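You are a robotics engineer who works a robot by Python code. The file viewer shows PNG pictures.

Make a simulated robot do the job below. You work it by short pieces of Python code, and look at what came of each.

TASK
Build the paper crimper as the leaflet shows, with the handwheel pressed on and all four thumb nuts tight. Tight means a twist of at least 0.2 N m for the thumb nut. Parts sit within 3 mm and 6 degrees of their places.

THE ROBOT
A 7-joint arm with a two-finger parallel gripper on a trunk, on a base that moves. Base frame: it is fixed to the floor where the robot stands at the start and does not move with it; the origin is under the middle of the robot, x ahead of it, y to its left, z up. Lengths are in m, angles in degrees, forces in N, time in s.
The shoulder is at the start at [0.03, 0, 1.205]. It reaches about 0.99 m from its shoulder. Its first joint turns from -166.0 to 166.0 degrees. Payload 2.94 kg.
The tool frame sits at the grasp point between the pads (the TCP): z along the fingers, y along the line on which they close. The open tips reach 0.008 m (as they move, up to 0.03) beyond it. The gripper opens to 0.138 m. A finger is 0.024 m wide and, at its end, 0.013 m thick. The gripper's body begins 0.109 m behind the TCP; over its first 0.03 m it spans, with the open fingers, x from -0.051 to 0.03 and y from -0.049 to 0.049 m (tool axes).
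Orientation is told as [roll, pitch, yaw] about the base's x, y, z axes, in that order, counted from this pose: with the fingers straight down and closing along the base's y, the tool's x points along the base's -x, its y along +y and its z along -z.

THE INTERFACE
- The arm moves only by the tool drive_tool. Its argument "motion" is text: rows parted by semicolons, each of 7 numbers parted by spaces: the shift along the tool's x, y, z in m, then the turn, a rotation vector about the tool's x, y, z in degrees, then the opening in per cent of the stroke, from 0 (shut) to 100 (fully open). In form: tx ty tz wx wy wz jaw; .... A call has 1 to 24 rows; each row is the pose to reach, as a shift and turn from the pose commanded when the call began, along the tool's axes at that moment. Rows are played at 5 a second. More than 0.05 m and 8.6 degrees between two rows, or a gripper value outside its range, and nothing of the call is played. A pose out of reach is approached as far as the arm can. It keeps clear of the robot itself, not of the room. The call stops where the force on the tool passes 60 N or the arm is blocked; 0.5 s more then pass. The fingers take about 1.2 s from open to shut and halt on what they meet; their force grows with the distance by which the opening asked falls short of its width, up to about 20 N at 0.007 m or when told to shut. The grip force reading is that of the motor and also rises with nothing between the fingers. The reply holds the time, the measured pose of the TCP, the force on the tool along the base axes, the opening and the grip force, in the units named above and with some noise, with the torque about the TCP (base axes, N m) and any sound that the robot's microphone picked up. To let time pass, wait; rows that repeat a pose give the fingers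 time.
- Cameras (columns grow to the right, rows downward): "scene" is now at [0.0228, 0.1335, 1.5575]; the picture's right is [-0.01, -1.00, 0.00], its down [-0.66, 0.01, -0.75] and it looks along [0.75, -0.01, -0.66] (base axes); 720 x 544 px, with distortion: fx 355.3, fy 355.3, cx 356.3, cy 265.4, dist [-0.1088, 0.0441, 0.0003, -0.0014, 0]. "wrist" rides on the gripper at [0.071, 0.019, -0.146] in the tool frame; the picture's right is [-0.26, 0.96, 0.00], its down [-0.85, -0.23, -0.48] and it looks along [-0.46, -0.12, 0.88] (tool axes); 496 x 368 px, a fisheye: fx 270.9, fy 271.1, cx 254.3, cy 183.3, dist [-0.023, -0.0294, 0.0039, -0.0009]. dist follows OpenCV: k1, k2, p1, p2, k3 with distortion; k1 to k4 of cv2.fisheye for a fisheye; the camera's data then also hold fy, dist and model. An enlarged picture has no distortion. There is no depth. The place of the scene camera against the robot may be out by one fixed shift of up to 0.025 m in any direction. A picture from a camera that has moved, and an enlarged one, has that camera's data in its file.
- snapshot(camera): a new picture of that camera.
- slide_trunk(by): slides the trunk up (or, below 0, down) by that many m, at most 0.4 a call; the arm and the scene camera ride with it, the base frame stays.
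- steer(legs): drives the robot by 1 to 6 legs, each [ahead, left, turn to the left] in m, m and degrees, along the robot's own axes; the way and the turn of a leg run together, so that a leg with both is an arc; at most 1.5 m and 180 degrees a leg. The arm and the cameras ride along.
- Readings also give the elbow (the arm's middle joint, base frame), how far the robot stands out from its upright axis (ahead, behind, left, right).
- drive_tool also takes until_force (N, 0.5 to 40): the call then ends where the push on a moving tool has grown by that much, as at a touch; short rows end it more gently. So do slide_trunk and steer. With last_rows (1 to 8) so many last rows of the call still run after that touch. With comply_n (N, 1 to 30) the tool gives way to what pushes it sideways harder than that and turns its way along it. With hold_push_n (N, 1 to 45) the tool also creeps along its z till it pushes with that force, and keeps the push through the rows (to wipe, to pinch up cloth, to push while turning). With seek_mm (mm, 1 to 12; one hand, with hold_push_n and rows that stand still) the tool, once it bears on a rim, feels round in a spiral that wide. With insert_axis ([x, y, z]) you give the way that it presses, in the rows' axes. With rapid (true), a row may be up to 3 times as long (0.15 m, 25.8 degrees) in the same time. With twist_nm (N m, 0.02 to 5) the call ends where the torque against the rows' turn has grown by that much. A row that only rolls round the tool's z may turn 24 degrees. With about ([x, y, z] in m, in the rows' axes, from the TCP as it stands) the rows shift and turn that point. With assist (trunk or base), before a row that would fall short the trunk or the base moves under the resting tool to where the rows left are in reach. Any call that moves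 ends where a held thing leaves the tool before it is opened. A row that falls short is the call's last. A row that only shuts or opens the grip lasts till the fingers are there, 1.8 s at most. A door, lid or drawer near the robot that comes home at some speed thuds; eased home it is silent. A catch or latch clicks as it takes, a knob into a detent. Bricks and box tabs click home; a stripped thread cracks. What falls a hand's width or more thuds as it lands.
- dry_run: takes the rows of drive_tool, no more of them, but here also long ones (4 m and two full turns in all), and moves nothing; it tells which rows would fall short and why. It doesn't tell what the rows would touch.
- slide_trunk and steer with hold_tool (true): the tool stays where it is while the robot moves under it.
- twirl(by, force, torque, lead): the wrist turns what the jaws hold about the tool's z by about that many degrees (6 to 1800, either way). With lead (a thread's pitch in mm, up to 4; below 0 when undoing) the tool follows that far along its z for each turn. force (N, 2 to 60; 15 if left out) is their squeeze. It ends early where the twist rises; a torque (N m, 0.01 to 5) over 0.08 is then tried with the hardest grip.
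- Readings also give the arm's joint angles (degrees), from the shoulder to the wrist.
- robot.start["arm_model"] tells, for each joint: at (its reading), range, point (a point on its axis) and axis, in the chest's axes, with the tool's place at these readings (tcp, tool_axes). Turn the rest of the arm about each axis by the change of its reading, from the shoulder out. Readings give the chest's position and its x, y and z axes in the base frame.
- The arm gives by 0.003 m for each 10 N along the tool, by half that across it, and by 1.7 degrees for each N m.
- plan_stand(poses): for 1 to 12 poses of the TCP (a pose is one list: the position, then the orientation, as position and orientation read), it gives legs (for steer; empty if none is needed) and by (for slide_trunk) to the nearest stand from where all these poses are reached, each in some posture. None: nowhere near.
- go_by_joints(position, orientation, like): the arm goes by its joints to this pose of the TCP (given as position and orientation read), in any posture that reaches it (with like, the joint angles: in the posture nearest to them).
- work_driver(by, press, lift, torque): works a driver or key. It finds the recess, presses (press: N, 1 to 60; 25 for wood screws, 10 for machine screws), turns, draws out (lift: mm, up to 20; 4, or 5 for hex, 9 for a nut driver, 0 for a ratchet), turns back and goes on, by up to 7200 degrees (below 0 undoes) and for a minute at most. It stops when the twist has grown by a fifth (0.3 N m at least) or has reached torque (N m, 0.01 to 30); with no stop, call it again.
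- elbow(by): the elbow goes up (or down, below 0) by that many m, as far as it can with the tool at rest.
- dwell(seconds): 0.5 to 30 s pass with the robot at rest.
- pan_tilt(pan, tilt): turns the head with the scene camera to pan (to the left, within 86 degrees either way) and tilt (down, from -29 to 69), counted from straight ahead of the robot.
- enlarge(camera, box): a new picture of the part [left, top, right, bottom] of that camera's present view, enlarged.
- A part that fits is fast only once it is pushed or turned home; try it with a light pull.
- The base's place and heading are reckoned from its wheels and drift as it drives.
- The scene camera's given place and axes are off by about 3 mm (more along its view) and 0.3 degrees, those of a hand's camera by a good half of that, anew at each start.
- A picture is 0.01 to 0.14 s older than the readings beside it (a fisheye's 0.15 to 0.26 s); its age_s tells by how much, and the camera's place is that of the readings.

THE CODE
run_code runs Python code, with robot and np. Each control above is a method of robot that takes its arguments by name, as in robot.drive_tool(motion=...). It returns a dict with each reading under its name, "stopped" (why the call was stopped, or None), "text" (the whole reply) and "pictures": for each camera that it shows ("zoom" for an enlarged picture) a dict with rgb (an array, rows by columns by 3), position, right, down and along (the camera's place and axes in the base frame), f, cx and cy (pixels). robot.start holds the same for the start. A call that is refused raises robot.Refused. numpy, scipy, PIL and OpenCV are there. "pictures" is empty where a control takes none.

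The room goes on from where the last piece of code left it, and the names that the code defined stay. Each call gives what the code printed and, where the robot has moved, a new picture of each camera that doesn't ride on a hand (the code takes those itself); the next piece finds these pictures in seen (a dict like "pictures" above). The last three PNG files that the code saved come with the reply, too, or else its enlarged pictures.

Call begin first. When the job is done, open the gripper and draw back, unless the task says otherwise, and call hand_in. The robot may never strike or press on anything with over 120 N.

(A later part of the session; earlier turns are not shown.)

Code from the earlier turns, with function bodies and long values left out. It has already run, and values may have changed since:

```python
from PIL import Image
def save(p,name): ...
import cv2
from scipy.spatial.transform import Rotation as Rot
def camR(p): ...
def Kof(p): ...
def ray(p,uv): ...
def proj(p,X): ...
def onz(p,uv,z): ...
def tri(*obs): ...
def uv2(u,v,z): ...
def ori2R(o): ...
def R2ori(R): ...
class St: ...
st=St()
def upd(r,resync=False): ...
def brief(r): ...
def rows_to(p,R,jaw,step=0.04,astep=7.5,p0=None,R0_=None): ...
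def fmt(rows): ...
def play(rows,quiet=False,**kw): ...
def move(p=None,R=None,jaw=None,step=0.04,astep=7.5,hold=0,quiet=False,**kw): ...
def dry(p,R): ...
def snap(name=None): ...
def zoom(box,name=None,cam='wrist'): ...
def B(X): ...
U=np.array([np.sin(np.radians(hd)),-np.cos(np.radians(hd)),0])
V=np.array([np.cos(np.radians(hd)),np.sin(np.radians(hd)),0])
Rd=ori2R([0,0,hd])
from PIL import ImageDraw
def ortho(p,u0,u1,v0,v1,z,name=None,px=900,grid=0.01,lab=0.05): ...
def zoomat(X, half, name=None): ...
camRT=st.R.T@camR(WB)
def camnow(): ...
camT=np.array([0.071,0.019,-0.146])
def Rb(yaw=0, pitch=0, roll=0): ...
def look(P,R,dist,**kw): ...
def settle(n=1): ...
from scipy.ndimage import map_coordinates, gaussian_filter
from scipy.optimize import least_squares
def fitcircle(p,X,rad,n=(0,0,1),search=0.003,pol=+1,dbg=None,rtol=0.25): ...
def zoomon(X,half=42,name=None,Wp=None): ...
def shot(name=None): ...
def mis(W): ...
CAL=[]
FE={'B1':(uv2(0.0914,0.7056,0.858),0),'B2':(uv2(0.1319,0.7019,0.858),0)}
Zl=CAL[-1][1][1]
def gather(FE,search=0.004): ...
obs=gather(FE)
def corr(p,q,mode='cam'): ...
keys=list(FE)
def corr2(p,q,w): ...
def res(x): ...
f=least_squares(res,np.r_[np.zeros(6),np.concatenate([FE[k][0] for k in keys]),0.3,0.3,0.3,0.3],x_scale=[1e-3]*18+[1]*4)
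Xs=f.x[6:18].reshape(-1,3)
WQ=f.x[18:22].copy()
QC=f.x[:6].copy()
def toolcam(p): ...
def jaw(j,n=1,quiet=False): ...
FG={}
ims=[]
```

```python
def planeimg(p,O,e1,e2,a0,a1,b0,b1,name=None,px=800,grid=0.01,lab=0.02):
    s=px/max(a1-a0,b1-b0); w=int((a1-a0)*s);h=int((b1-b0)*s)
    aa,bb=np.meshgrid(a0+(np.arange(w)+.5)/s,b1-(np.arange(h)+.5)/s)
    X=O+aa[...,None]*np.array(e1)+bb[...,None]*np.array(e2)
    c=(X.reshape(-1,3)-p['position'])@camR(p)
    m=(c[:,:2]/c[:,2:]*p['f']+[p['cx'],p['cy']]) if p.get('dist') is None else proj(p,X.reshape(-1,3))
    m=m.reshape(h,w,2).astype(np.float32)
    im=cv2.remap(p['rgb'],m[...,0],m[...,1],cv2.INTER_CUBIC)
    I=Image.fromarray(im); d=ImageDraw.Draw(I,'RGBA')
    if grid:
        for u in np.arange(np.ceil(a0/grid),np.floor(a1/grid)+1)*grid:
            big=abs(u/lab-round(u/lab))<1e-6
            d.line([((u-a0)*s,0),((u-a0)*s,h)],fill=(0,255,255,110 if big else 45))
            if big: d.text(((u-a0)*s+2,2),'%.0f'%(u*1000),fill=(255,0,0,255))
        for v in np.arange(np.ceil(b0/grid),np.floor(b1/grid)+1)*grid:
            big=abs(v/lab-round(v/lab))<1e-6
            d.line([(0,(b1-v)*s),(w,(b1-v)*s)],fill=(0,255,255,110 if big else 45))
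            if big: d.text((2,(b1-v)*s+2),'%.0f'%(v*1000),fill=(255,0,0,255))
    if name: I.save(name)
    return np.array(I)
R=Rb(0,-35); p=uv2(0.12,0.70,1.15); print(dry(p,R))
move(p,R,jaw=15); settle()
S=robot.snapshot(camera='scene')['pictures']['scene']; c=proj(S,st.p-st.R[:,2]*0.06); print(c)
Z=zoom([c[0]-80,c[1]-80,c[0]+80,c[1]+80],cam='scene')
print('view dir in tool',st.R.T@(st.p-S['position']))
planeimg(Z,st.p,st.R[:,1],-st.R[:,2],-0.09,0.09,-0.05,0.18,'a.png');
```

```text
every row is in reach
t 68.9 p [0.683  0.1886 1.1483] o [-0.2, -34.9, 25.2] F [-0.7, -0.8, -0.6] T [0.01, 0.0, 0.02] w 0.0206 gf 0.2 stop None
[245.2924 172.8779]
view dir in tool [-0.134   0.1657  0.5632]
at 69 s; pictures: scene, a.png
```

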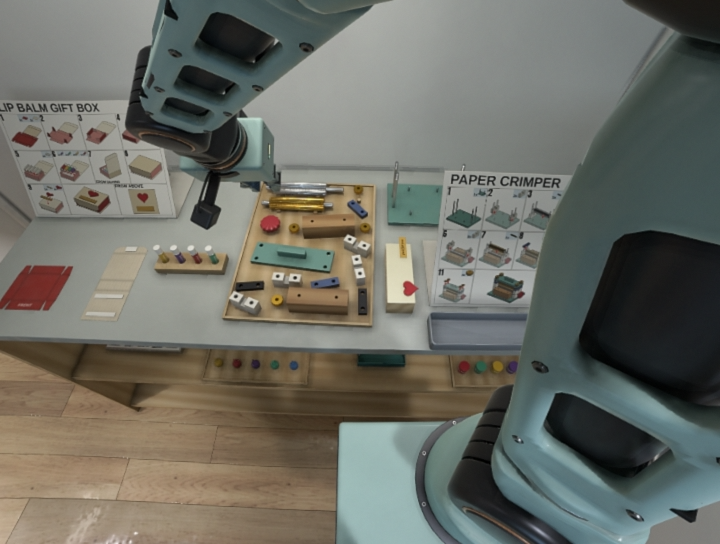

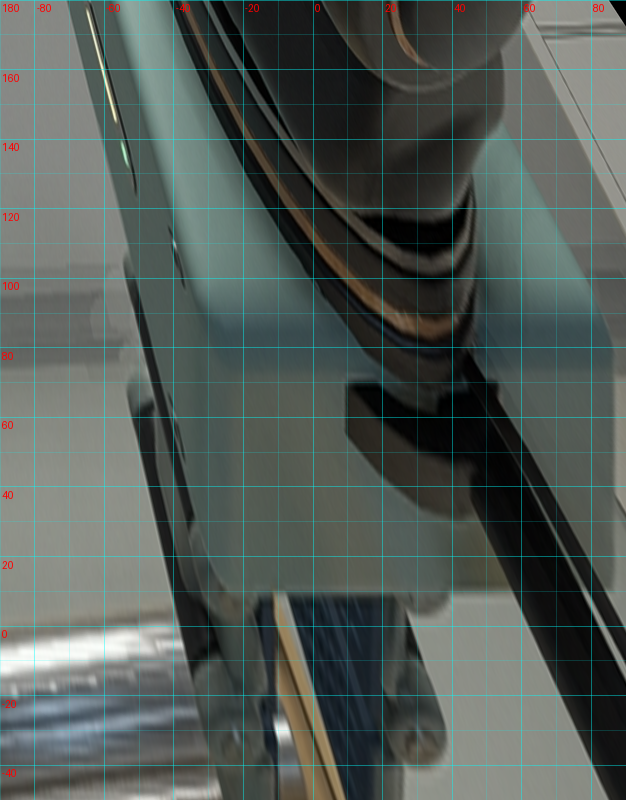

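```python
R=Rb(10,35); p=uv2(0.15,0.60,1.16); print(dry(p,R))
move(p,R,jaw=15); settle()
def scene_tool(name,e1=1):
    S=robot.snapshot(camera='scene')['pictures']['scene']; c=proj(S,st.p-st.R[:,2]*0.06)
    Z=zoom([c[0]-95,c[1]-95,c[0]+95,c[1]+95],cam='scene')
    print('view dir in tool',st.R.T@(st.p-S['position']))
    return planeimg(Z,st.p,st.R[:,e1],-st.R[:,2],-0.11,0.11,-0.05,0.18,name)
scene_tool('a.png');
jaw(100); settle(); scene_tool('b.png');
jaw(40); settle(); scene_tool('c.png');
```

```text
every row is in reach
t 71.8 p [0.6061 0.1184 1.1596] o [6.9, 34.3, 37.2] F [-0.1, -1.3, 1.1] T [0.0, -0.05, -0.01] w 0.0206 gf 0.1 stop None
view dir in tool [-0.5032  0.0465  0.1176]
t 73.8 p [0.6062 0.1187 1.1593] o [6.8, 34.3, 37.2] F [-0.6, -0.3, -0.5] T [0.01, -0.01, 0.01] w 0.1379 gf 0.2 stop None
view dir in tool [-0.5033  0.0465  0.1177]
t 75.5 p [0.6062 0.1187 1.1592] o [6.8, 34.3, 37.2] F [-0.7, 0.1, 0.0] T [0.01, 0.04, 0.02] w 0.0553 gf 0.2 stop None
view dir in tool [-0.5033  0.0465  0.1177]
at 76 s; pictures: scene, a.png, b.png, c.png
```

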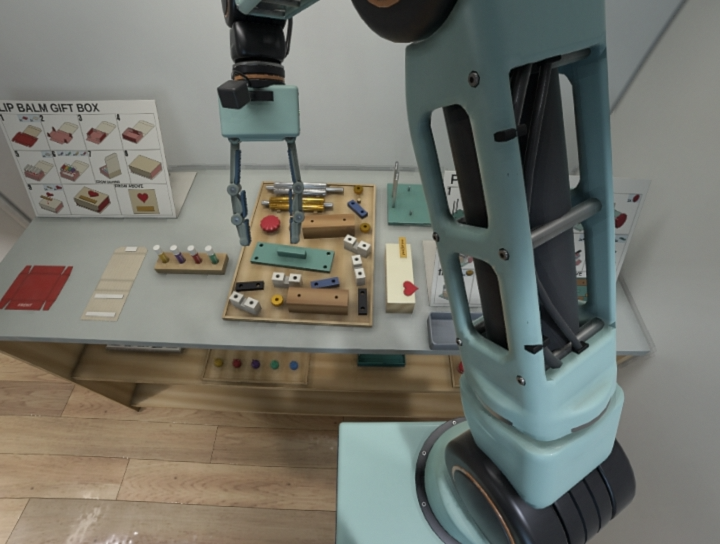

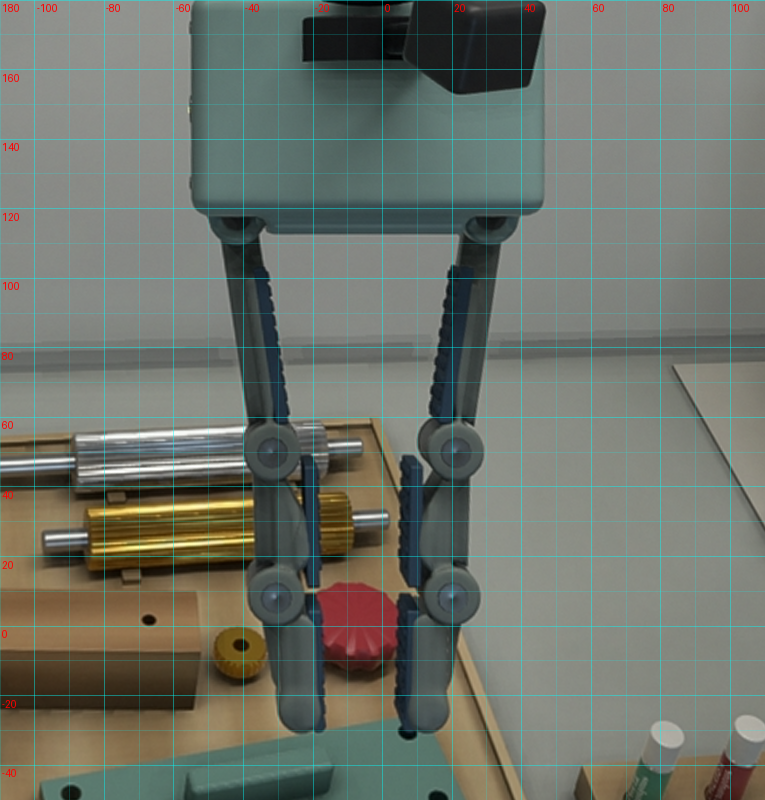

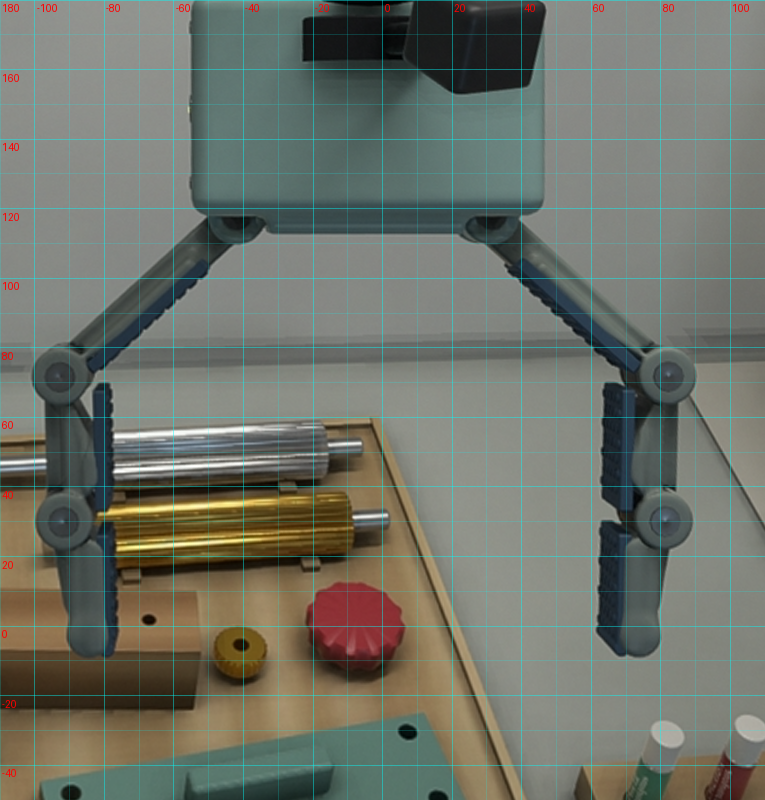

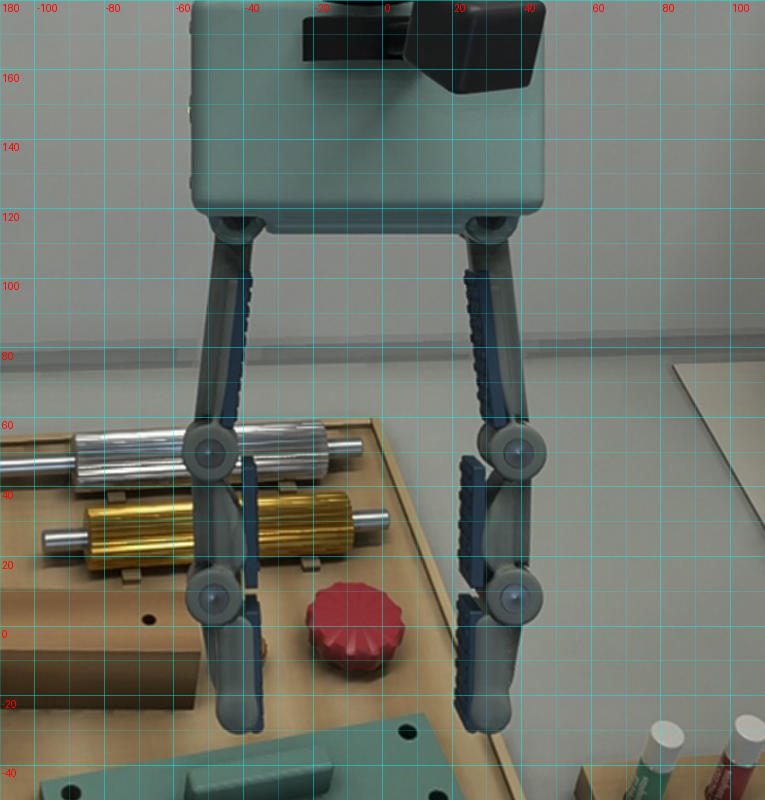

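```python
def tipz(w): return -0.036+np.sqrt(0.066**2-(w/2+0.014-0.035)**2)
def cp(p): return corr2(p,QC,WQ)
def view(P,R,dist,halfs=(60,),pts=None,name=None):
    p=look(P,R,dist); d=dry(p,R)
    if 'every row' not in d: print('no',d[:200]); return None
    move(p,R,quiet=True); W=shot()
    return [cp(zoomon(X,h)) for X,h in zip(pts or [P]*len(halfs),halfs)]
move(uv2(0.15,0.68,1.05),Rd,jaw=100,quiet=True)
Pw=uv2(0.043,0.878,0.845); Pr=uv2(0.12,0.97,0.845); Pt=uv2(0.112,0.778,0.835)
VA=view(uv2(0.11,0.90,0.845),Rb(0,0),0.30,(45,130,110),[Pw,Pr,Pt]); print(B(st.p))
save(VA[0],'a.png'); save(VA[1],'b.png')
VB=view(uv2(0.08,0.90,0.845),Rb(0,-35),0.30,(42,130),[Pw,Pr]); print(B(st.p))
save(np.hstack([VB[0]['rgb'],VB[1]['rgb']]),'c.png')
```

```text
[0.0892 0.834  0.9625]
[0.0585 0.7784 0.9007]
at 82 s; pictures: scene, a.png, b.png, c.png
```

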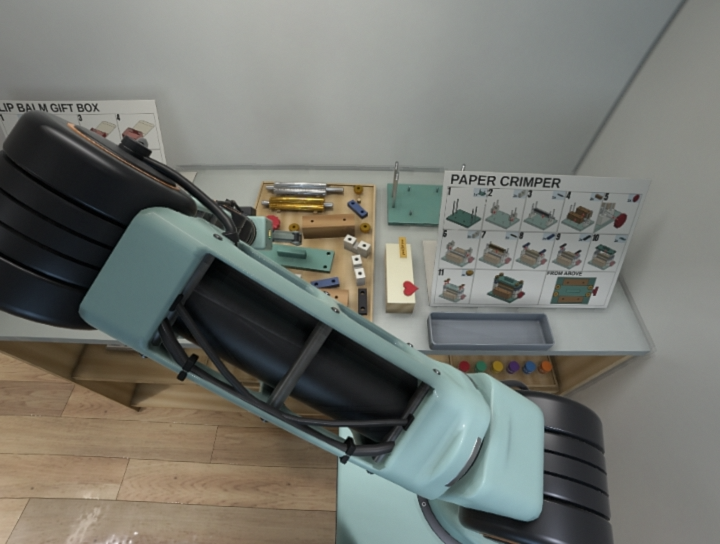

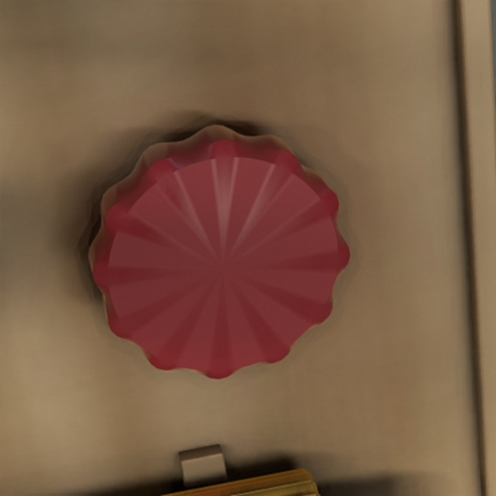

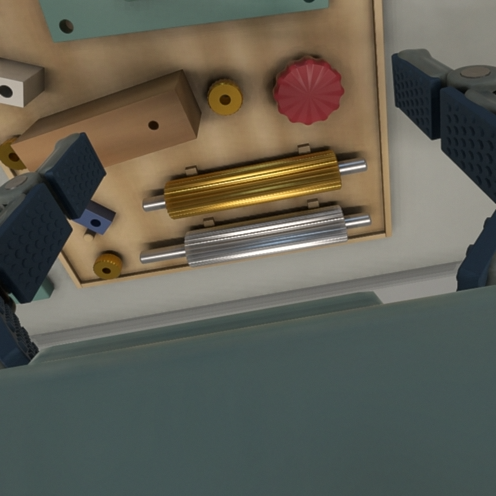

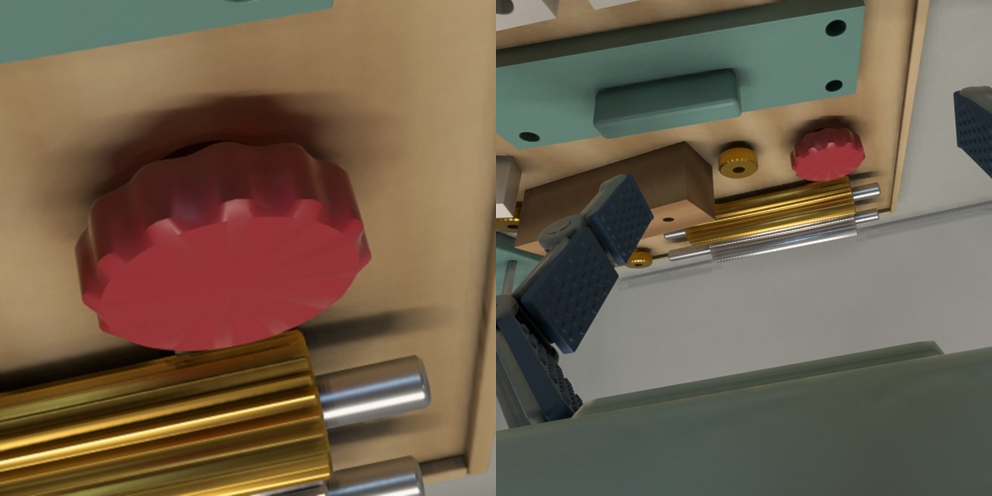

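```python
print(st.r['text'])
zoom([543,268,611,310],'a.png','scene'); zoom([585,188,640,236],'b.png','scene'); zoom([482,264,536,306],'c.png','scene');
```

```text
t: 82.1
position: [0.7302, 0.276, 0.9007]
orientation: [-0.2, -34.8, 25.3]
wrist_force: [-0.6, 0.5, -0.4]
mean force: [0.23, 0.21, 0.12]
wrist_torque: [-0.04, -0.01, 0.01]
gripper_width: 0.1379
finger_force: 0.0
joint angles: [-73.6, 55.4, -35.2, 103.3, -5.4, 6.5, 62.8]
elbow: [0.4118, 0.057, 1.3838]
trunk travel left (down, up): [-0.425, 0.029]
robot x, y, heading: [0.4169, -0.2683, 25.5]
stands out: [0.535, 0.283, 0.446, 0.283]
chest position: [0.4144, -0.2668, 1.2055]
chest axes: [[0.9015, 0.4328, 0.0], [-0.4328, 0.9015, 0.0], [0.0, 0.0, 1.0]]
head pan, tilt: [0.0, 55.1]
at 82 s; pictures: a.png, b.png, c.png
```

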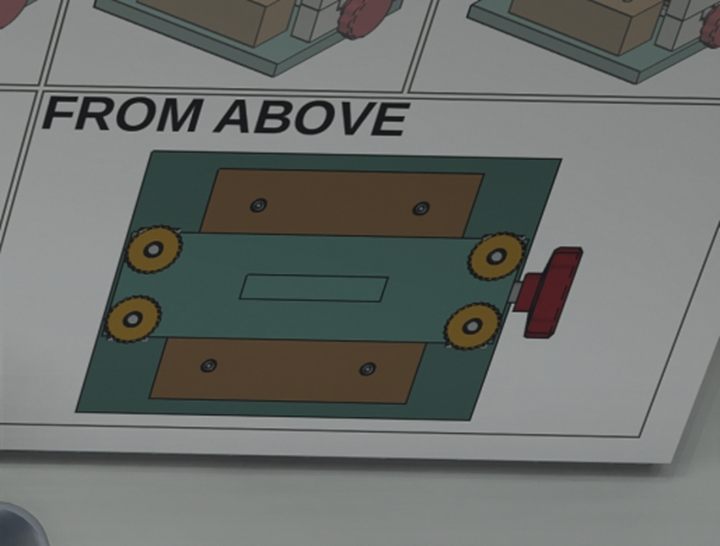

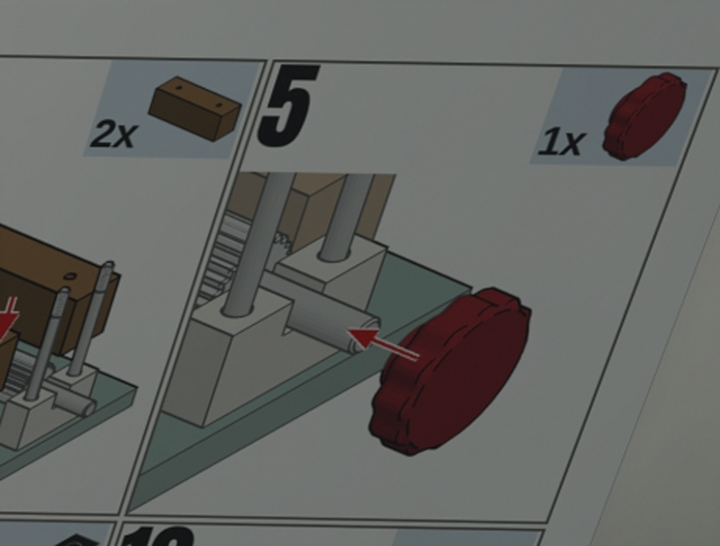

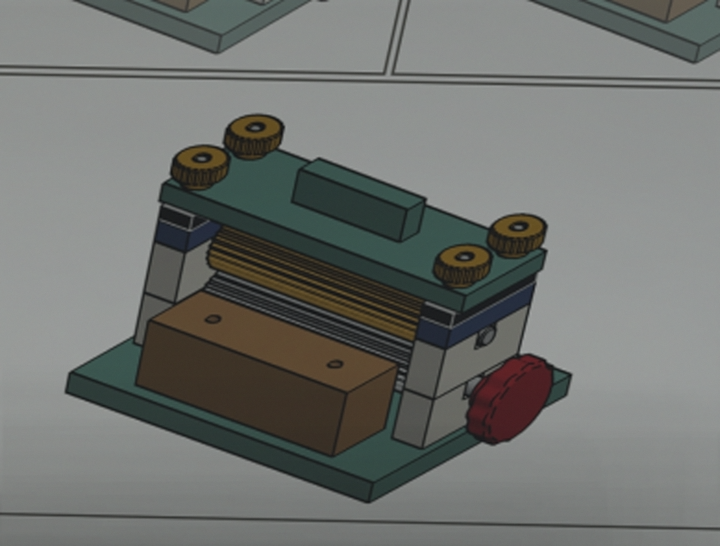

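```python
LF=np.array(Image.open('a.png').convert('RGB'))
H=cv2.getPerspectiveTransform(np.float32([[152,151],[562,159],[470,420],[76,412]]),np.float32([[40,40],[840,40],[840,40+584],[40,40+584]]))
save(cv2.warpPerspective(LF,H,(1000,670),flags=cv2.INTER_CUBIC),'c.png')
move(uv2(0.10,0.76,1.02),Rb(0,-15),quiet=True)
move(uv2(0.25,0.82,1.08),Rd,quiet=True)
r=upd(robot.elbow(by=0.1)); print(r['text'])
Pb=uv2(0.45,0.965,0.85)
for R,dist in [(Rb(90,0),0.33),(Rb(45,0),0.36),(Rb(0,0),0.42),(Rb(90,0,15),0.33)]:
    p=look(Pb,R,dist); print(B(p),B(p+R@camT),dry(p,R)[:100])
```

```text
t: 85.5
position: [0.8488, 0.1201, 1.0775]
orientation: [0.0, -0.3, 25.1]
wrist_force: [0.3, 0.8, -0.7]
wrist_torque: [0.03, 0.02, 0.01]
gripper_width: 0.1379
finger_force: 0.1
joint angles: [-23.1, 34.0, -9.0, 84.4, 5.7, 61.9, 13.5]
elbow: [0.5941, -0.0824, 1.4835]
out of reach, approached as far as the arm can: row 1
trunk travel left (down, up): [-0.425, 0.029]
robot x, y, heading: [0.4169, -0.2683, 25.5]
stands out: [0.611, 0.283, 0.283, 0.283]
chest position: [0.4144, -0.2668, 1.2055]
chest axes: [[0.9015, 0.4328, 0.0], [-0.4328, 0.9015, 0.0], [0.0, 0.0, 1.0]]
head pan, tilt: [0.0, 55.1]
[0.531  0.9429 0.994 ] [0.602  0.9239 1.14  ] every row is in reach
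[0.4987 0.8797 1.0204] [0.5355 0.816  1.1664] every row is in reach
[0.4166 0.8426 1.0731] [0.3976 0.7716 1.2191] every row is in reach
[0.5655 0.9429 0.9681] [0.6718 0.9239 1.0908] every row is in reach
at 86 s; pictures: scene, c.png
```

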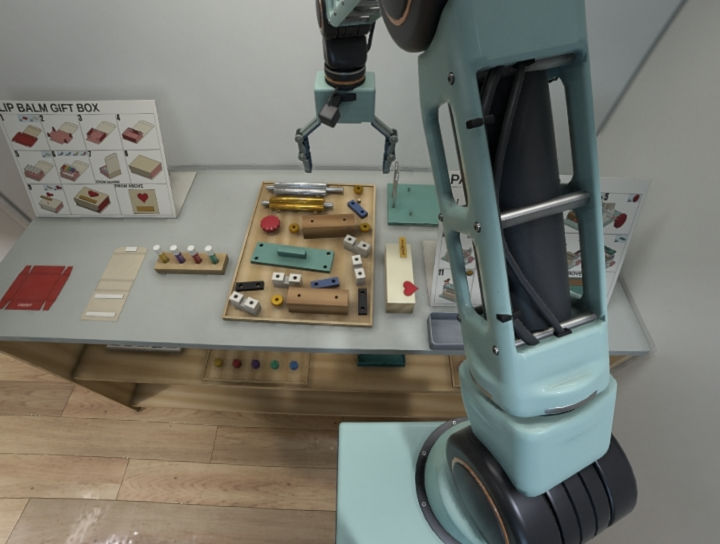

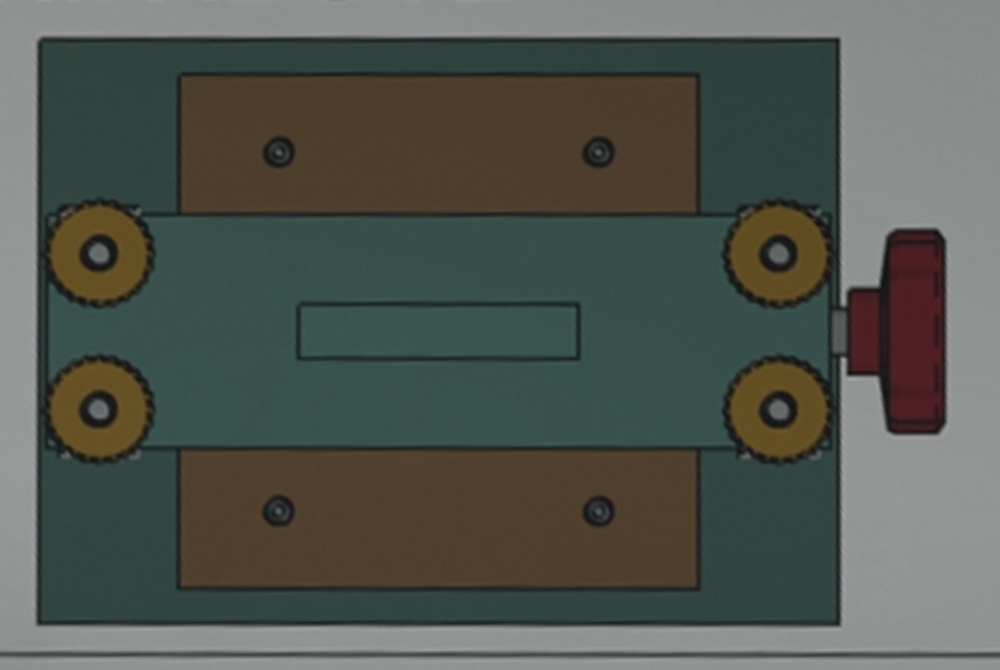

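```python
upd(st.r,True)
VBs=[]
Pl=uv2(0.445,0.80,1.085)
for R,dist in [(Rb(-45,0),0.36),(Rb(-90,0),0.33),(Rb(-90,0,-12),0.36)]:
    p=look(Pb,R,dist); print(B(p))
    v=view(Pb,R,dist,(115,)); VBs.append(v[0]); VBs[-1]['W']=cp(st.W)
save(VBs[0],'a.png'); save(VBs[1],'b.png'); save(np.hstack([VBs[0]['W']['rgb'],VBs[2]['W']['rgb']]),'c.png')
```

```text
[0.3647 0.9163 1.0204]
Traceback (most recent call last):
  File "code27", line 7, in <module>
    v=view(Pb,R,dist,(115,)); VBs.append(v[0]); VBs[-1]['W']=cp(st.W)
                                                             ~~^^^^^^
  File "code24", line 3, in cp
    def cp(p): return corr2(p,QC,WQ)
                      ~~~~~^^^^^^^^^
  File "code20", line 6, in corr2
    Rk=p['cR']@camRT; ok=p['cp']+p['cR']@camT
       ~^^^^^^
KeyError: 'cR'
at 88 s; pictures: scene, 277_zoom.png
```

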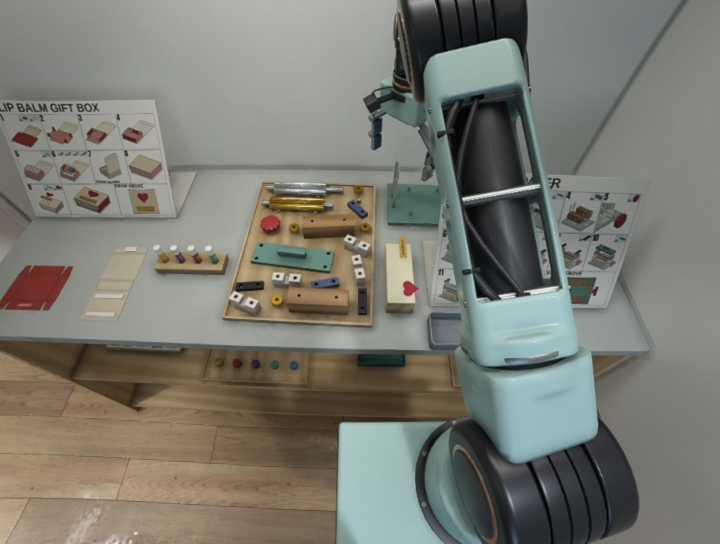

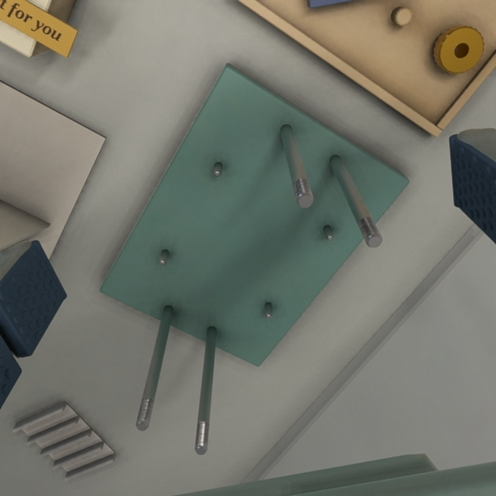

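```python
def shot(name=None):
    settle(); W=snap(name); W['tcp']=st.p.copy(); W['tR']=st.R.copy(); W['q']=st.r['joint angles']; W['cp']=st.cp.copy(); W['cR']=st.cR.copy(); st.W=W
    return W
shot(); VBs[0]['W']=cp(st.W)
for R,dist in [(Rb(-90,0),0.33),(Rb(-90,0,-12),0.36)]:
    p=look(Pb,R,dist); print(B(p))
    v=view(Pb,R,dist,(115,)); VBs.append(v[0]); VBs[-1]['W']=cp(st.W)
save(VBs[1],'a.png'); save(VBs[2],'b.png'); save(np.hstack([VBs[0]['W']['rgb'],VBs[2]['W']['rgb']]),'c.png')
```

```text
[0.369  0.9871 0.994 ]
[0.3219 0.9909 0.9969]
no would fall short: row 1 (row 1: the arm is stretched; short by 0.011 m and 3.0 degrees; no clear posture reaches the last pose from here; it does with the base 0.1 m ahead and 0.0 to the left; it does
Traceback (most recent call last):
  File "code28", line 8, in <module>
    v=view(Pb,R,dist,(115,)); VBs.append(v[0]); VBs[-1]['W']=cp(st.W)
                                         ~^^^
TypeError: 'NoneType' object is not subscriptable
at 90 s; pictures: scene, 285_zoom.png
```

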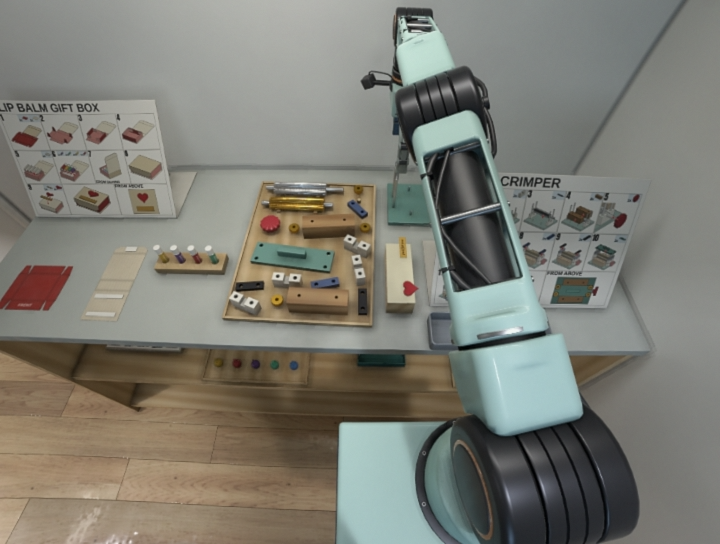

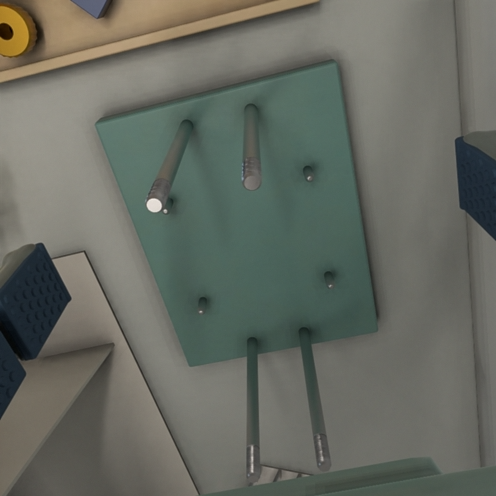

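```python
print(B(st.p),st.p-st.cp,st.r['joint angles'],st.r['orientation'])
RT={'LF':uv2(0.365,0.949,0.953),'LB':uv2(0.366,0.989,0.953),'RF':uv2(0.535,0.945,0.953),'RB':uv2(0.536,0.985,0.953)}
TIP=[]
def tips(keys=('LF','LB','RF','RB')):
    out={}
    for k in keys:
        uv=proj(st.W,RT[k])
        if 30<uv[0]<466 and 20<uv[1]<285: out[k]=cp(zoomon(RT[k],41))
    TIP.append(out); return out
shot(); t=tips(); save(np.hstack([x['rgb'] for x in t.values()]),'a.png')
move(uv2(0.45,0.94,1.03),Rd,quiet=True); shot(); t=tips(); VBs.append(cp(zoomon(Pb,115))); VBs[-1]['W']=cp(st.W)
save(np.hstack([VBs[-1]['rgb'],st.W['rgb'][np.clip(np.arange(496),0,367)]]),'b.png')
move(uv2(0.53,0.955,1.0),Rb(90),quiet=True); shot(); t=tips(); VBs.append(cp(zoomon(Pb,115))); VBs[-1]['W']=cp(st.W)
save(np.hstack([VBs[-1]['rgb'],t['RF']['rgb']]),'c.png')
```

```text
[0.3684 0.987  0.9954] [-0.0004  0.0005  0.0014] [-10.1, 69.9, -24.4, 33.2, 23.1, 79.8, 87.5] [-0.3, -0.1, -65.1]
at 98 s; pictures: scene, a.png, b.png, c.png
```

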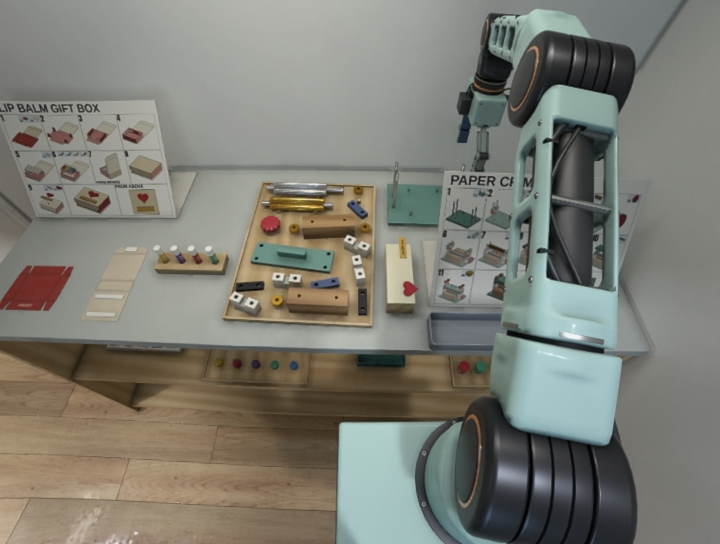

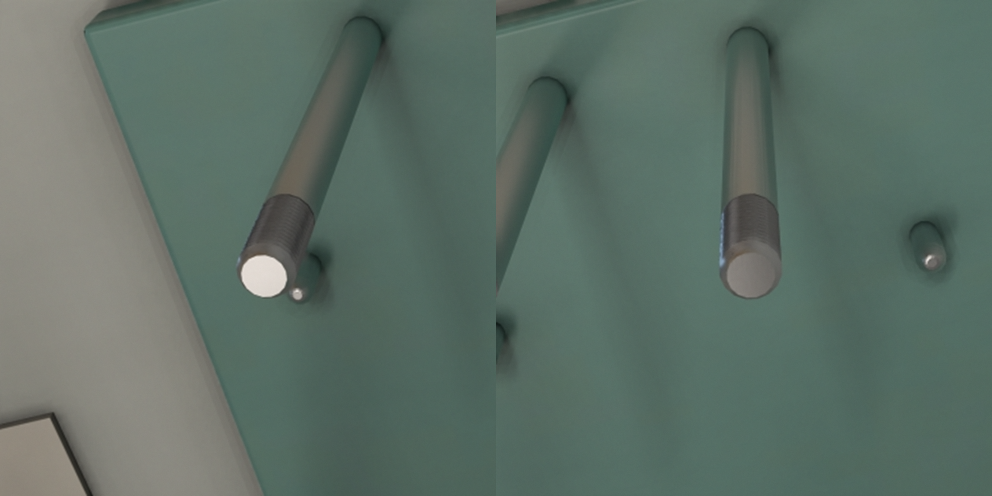

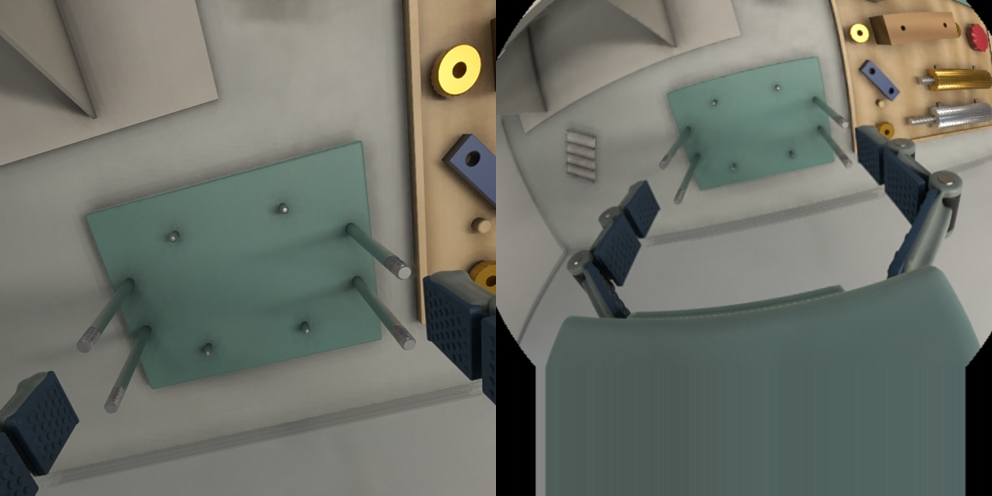

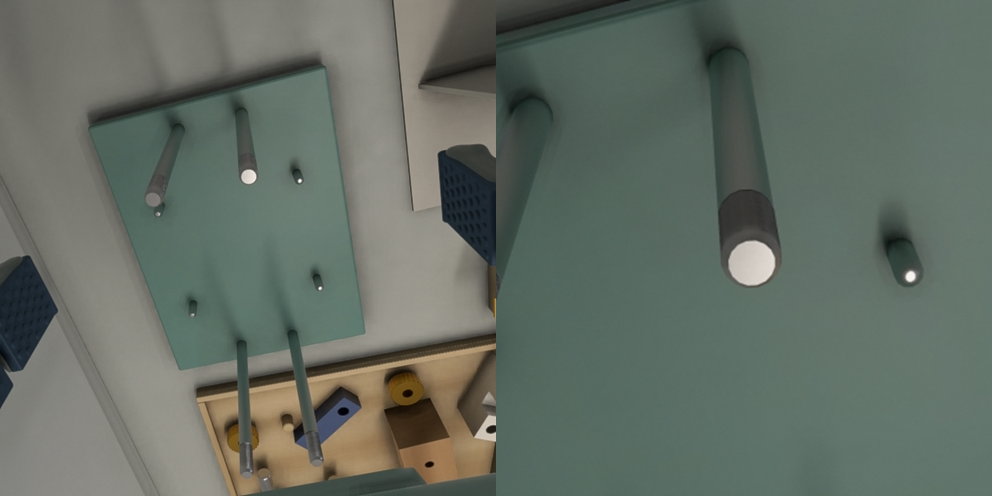

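```python
def findtip(Z,X,search=0.004):
    return fitcircle(Z,X,0.003,search=search,pol=-1,rtol=0.1)
ims=[];tobs=[]
for i,t in enumerate(TIP):
    for k,Z in t.items():
        dbg=Z['rgb'].copy()
        c,rr,e,inl=fitcircle(Z,RT[k],0.003,search=0.005,pol=-1,rtol=0.1,dbg=dbg)
        print(i,k,B(c),round(rr*1000,2),round(e*1000,3),inl); uv=proj(Z,c)
        x,y=np.clip(uv,70,425).astype(int); ims.append(cv2.resize(dbg[y-70:y+70,x-70:x+70],(210,210)))
        tobs.append((i,k,Z,uv))
while len(ims)%4: ims.append(np.zeros_like(ims[0]))
save(np.vstack([np.hstack(ims[i:i+4]) for i in range(0,len(ims),4)]),'a.png')
```

```text
0 LF [0.368  0.9485 0.953 ] 2.99 0.012 1.0
0 LB [0.369  0.9887 0.953 ] 2.98 0.035 1.0
1 LF [0.3658 0.9513 0.953 ] 3.0 0.03 1.0
1 LB [0.3669 0.9914 0.953 ] 2.9 0.065 0.7666666666666667
1 RF [0.5354 0.9463 0.953 ] 3.25 0.102 0.4666666666666667
1 RB [0.5357 0.9857 0.953 ] 2.9 0.082 0.4666666666666667
2 LF [0.3623 0.9498 0.953 ] 2.69 0.075 0.8666666666666667
2 RF [0.5332 0.9459 0.953 ] 3.0 0.011 1.0
2 RB [0.534  0.9862 0.953 ] 3.0 0.036 1.0
at 98 s; pictures: a.png
```

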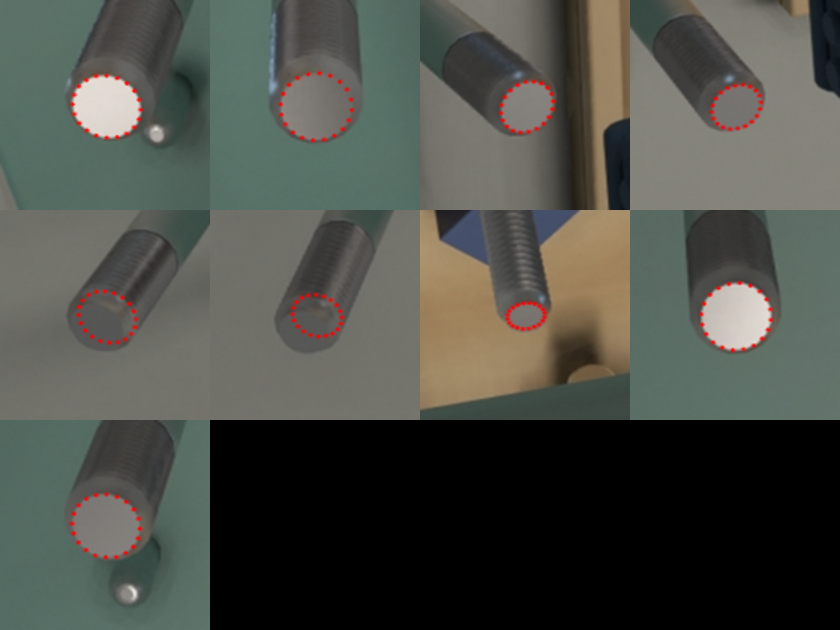

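```python
def edgefind(Z,P,T,rng,g=None):
    """P,T: Nx3 points and tangents. returns found pixel, normal, strength"""
    if g is None: g=gaussian_filter(np.sqrt(Z['rgb'].astype(float)+4),(0.7,0.7,0))
    a=proj(Z,P); b=proj(Z,P+T*1e-4); t=b-a; t/=np.linalg.norm(t,axis=1)[:,None]+1e-12; n=np.c_[-t[:,1],t[:,0]]
    s=np.arange(-rng-1,rng+1.01,0.25); prof=0
    for o in(-2,-1,0,1,2):
        q=a[:,None,:]+n[:,None,:]*s[None,:,None]+t[:,None,:]*o
        prof=prof+np.stack([map_coordinates(g[...,k],[q[...,1],q[...,0]],order=1,mode='nearest') for k in range(3)],-1)/5
    d=np.linalg.norm(np.gradient(gaussian_filter(prof,(0,1.5,0)),axis=1),axis=2)*4
    dw=d*np.exp(-0.5*(s/(rng*1.0))**2); dw[:,:4]=0; dw[:,-4:]=0
    k=np.clip(dw.argmax(1),1,len(s)-2); i=np.arange(len(P))
    for _ in range(3):
        k=np.clip(k+np.where(d[i,np.clip(k+1,0,len(s)-1)]>d[i,k],1,np.where(d[i,k-1]>d[i,k],-1,0)),1,len(s)-2)
    den=d[i,k-1]-2*d[i,k]+d[i,k+1]; off=np.clip(0.5*(d[i,k-1]-d[i,k+1])/np.minimum(den,-1e-9),-1,1)
    h,w=Z['rgb'].shape[:2]; ok=(a[:,0]>5)&(a[:,0]<w-5)&(a[:,1]>5)&(a[:,1]<h-5)
    return a+n*(s[k]+off*0.25)[:,None],n,d[i,k]*ok
def seg(a,b,n=12,m=0.08):
    a=np.array(a,float);b=np.array(b,float); s=np.linspace(m,1-m,n)[:,None]
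    return a+(b-a)*s,np.tile((b-a)/np.linalg.norm(b-a),(n,1))
def circ(c,r,e1=(1,0,0),e2=(0,1,0),n=20,a0=0,a1=360):
    a=np.radians(np.linspace(a0,a1,n,endpoint=(a1-a0<360)))[:,None]; e1=np.array(e1,float);e2=np.array(e2,float)
    return np.array(c)+r*(np.cos(a)*e1+np.sin(a)*e2),-np.sin(a)*e1+np.cos(a)*e2
def cylsil(a,b,r,cam,n=10):
    a=np.array(a,float);b=np.array(b,float); ax=(b-a)/np.linalg.norm(b-a); v=cam-a; v=v-ax*(v@ax); d=np.linalg.norm(v); v/=d; s=np.cross(ax,v)
    c=r/d; sn=np.sqrt(1-c*c)
    return cat([seg(a+r*(c*v+sg*sn*s),b+r*(c*v+sg*sn*s),n) for sg in(1,-1)])
def cat(L): return np.vstack([l[0] for l in L]),np.vstack([l[1] for l in L])
def fitmodel(Zs,model,x0,rngs=(8,4,2,1.5),scale=None,prior=None,thr=0.08,dbg=None):
    """model(x,Z)->(P,T) in the pictures' frame"""
    x=np.array(x0,float); gs=[gaussian_filter(np.sqrt(Z['rgb'].astype(float)+4),(0.7,0.7,0)) for Z in Zs]
    for rng in rngs:
        F=[edgefind(Z,*model(x,Z),rng,g) for Z,g in zip(Zs,gs)]
        def res(y):
            o=[(((proj(Z,model(y,Z)[0])-q)*n).sum(1))[s>thr] for Z,(q,n,s) in zip(Zs,F)]
            if prior is not None: o.append(prior(y))
            return np.concatenate(o)
        f=least_squares(res,x,loss='cauchy',f_scale=max(0.4,rng/5),x_scale=scale if scale is not None else 1e-3); x=f.x
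    if dbg:
        ims=[]
        for Z in Zs:
            im=Z['rgb'].copy()
            for q in proj(Z,model(x,Z)[0]):
                if np.all(np.abs(q)<2000): cv2.circle(im,(int(round(q[0]*16)),int(round(q[1]*16))),14,(255,0,0),-1,cv2.LINE_AA,4)
            ims.append(im)
        save(np.hstack(ims),dbg)
    return x,np.median(np.abs(f.fun)),np.mean(np.abs(f.fun)<0.7),len(f.fun)
def frame(u,v,z,yaw):
    c,s=np.cos(np.radians(yaw)),np.sin(np.radians(yaw))
    return uv2(u,v,z),np.array([c*U+s*V,-s*U+c*V,[0,0,1]]).T
def basemodel(x,Z,L=0.2,D=0.15,Hr=0.12,edges=True):
    O,Rm=frame(*x[:4]); cam=Rm.T@(Z['position']-O); Ls=[]
    cs=[(-L/2,-D/2,0),(L/2,-D/2,0),(L/2,D/2,0),(-L/2,D/2,0)]
    if edges:
        for i in range(4):
            a=np.array(cs[i]);b=np.array(cs[(i+1)%4]); m=(a+b)/2
            if (cam-m)@m<0: Ls.append(seg(a,b,24))
    for sx in(-1,1):
        for sy in(-1,1):
            c=np.array([sx*0.085,sy*0.02,0])
            Ls.append(cylsil(c+[0,0,0.03],c+[0,0,Hr-0.003],0.004,cam,12))
    P,T=cat(Ls); return O+P@Rm.T,T@Rm.T
for Z in VBs:
    x,*q=fitmodel([Z],basemodel,[0.4505,0.968,0.836,-0.9],scale=[1e-3,1e-3,1e-3,0.3]); print(x,q)
xb,*q=fitmodel(VBs,basemodel,[0.4505,0.968,0.836,-0.9],scale=[1e-3,1e-3,1e-3,0.3],dbg='a.png'); print(xb,q)
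print('LF',[B(a) if len(a)==3 and abs(a[2])>0.5 else a for a in tri(*[(o[2],o[3]) for o in tobs if o[1]=='LF'])])
print('LB',B(tri(*[(o[2],o[3]) for o in tobs if o[1]=='LB'])[0]))
```

```text
[ 0.4523  0.9679  0.8326 -1.3911] [np.float64(0.1902946510075577), np.float64(0.9577464788732394), 142]
[ 0.4532  0.9669  0.8314 -1.2525] [np.float64(0.2237442129846154), np.float64(0.9578313253012049), 166]
[ 0.4517  0.9686  0.8326 -1.4956] [np.float64(0.27399404617722634), np.float64(0.8809523809523809), 168]
[ 0.449   0.9682  0.8329 -1.3283] [np.float64(0.1910761035484047), np.float64(0.9819277108433735), 166]
[ 0.4519  0.9676  0.8332 -1.3403] [np.float64(0.630558386495304), np.float64(0.5474339035769828), 643]
LF [array([0.3668, 0.9497, 0.9567]), array([0.0001, 0.0002, 0.0002])]
LB [0.3678 0.9892 0.9568]
at 98 s; pictures: a.png
```

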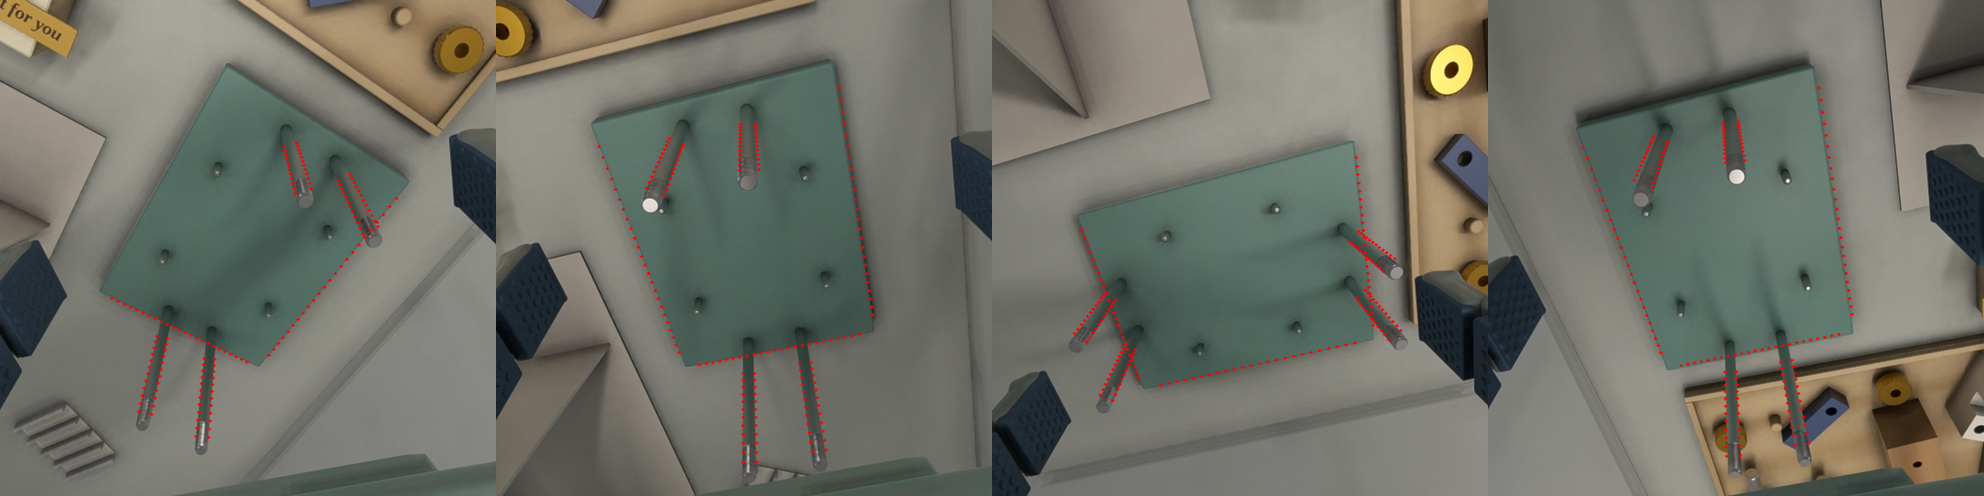

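```python
# keep raw camera data in corrected pictures from now on; recover the raw data for the earlier ones
def uncorr(p):
    # invert corr2 numerically (camera pose as given)
    raw=dict(p); Rg=camR(p); og=np.array(p['position'])
    def mk(y):
        r=dict(p); Rm=Rg@Rot.from_rotvec(y[3:]).as_matrix(); r['position']=og+y[:3]; r['right'],r['down'],r['along']=Rm.T; return r
    def res(y):
        c=corr2(mk(y),QC,WQ); return np.r_[c['position']-og,Rot.from_matrix(Rg.T@camR(c)).as_rotvec()]
    return mk(least_squares(res,np.zeros(6),x_scale=1e-3).x)
rawB=[uncorr(Z) for Z in VBs]; rawA=[uncorr(Z) for Z in VA]; rawVB=[uncorr(Z) for Z in VB]; rawT=[(i,k,uncorr(Z),uv) for i,k,Z,uv in tobs]
# per-view edge observations
EB=[]
for Z in VBs:
    x,*q=fitmodel([Z],basemodel,[0.4505,0.968,0.836,-1.3],scale=[1e-3,1e-3,1e-3,0.3])
    P,T=basemodel(x,Z); qq,n,s=edgefind(Z,P,T,1.5); ok=(s>0.08)&(np.abs(((proj(Z,P)-qq)*n).sum(1))<0.7)
    O,Rm=frame(*x); EB.append((((P-O)@Rm)[ok],qq[ok],n[ok]))
views=[zs[0] for W,zs in CAL]+rawB
def res(x,full=False):
    q=x[:6]; Xs=x[6:18].reshape(4,3); xb=x[18:22]; dv=x[22:].reshape(-1,6); out=[]
    def pert(Z,d):
        Z=corr2(Z,q,WQ); Rm=camR(Z); Rd_=Rot.from_rotvec(d[3:]).as_matrix(); Z['position']=Z['tcp']+Rd_@(Z['position']-Z['tcp'])+d[:3]; Z['right'],Z['down'],Z['along']=(Rd_@Rm).T; return Z
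    for i,k,Z,uv,rr in obs: out.append((proj(pert(Z,dv[i]),Xs[keys.index(k)])-uv)/0.4)
    O,Rm=frame(*xb)
    for j,(P,qq,n) in enumerate(EB): out.append(((proj(pert(rawB[j],dv[12+j]),O+P@Rm.T)-qq)*n).sum(1)/0.8)
    out.append((dv/[5e-4,5e-4,5e-4,1.7e-3,1.7e-3,1.7e-3]).ravel())
    out.append([(np.linalg.norm(Xs[0]-Xs[1])-0.04)/3e-5,(np.linalg.norm(Xs[2]-Xs[3])-0.04)/3e-5])
    out.append(q/[2e-3,2e-3,2e-3,3e-3,3e-3,3e-3])
    return np.concatenate(out)
x0=np.r_[QC,np.concatenate([FE[k][0] for k in keys]),xb,np.zeros(6*16)]
f=least_squares(res,x0,x_scale=[1e-3]*21+[0.3]+[1e-3]*96)
print('dt',f.x[:3]*1000,'dr',np.degrees(f.x[3:6]),'cost',f.cost,len(f.fun)); print(B(f.x[6:18].reshape(4,3))); print('base',f.x[18:22])
print('sd',np.sqrt(np.diag(np.linalg.inv(f.jac.T@f.jac)))[:6]*[1e3,1e3,1e3,57,57,57])
print((f.x[22:].reshape(-1,6)*[1e3,1e3,1e3,57,57,57]).round(2))
```

```text
Traceback (most recent call last):
  File "code32", line 15, in <module>
    x,*q=fitmodel([Z],basemodel,[0.4505,0.968,0.836,-1.3],scale=[1e-3,1e-3,1e-3,0.3])
         ~~~~~~~~^^^^^^^^^^^^^^^^^^^^^^^^^^^^^^^^^^^^^^^^^^^^^^^^^^^^^^^^^^^^^^^^^^^^
  File "code31", line 38, in fitmodel
    f=least_squares(res,x,loss='cauchy',f_scale=max(0.4,rng/5),x_scale=scale if scale is not None else 1e-3); x=f.x
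  File "code31", line 35, in res
    o=[(((proj(Z,model(y,Z)[0])-q)*n).sum(1))[s>thr] for Z,(q,n,s) in zip(Zs,F)]
          ~~~~~~~~~~~~~~~~~~~~~^~
ValueError: operands could not be broadcast together with shapes (168,2) (144,2)
at 98 s; pictures: none, as the robot has not moved
```

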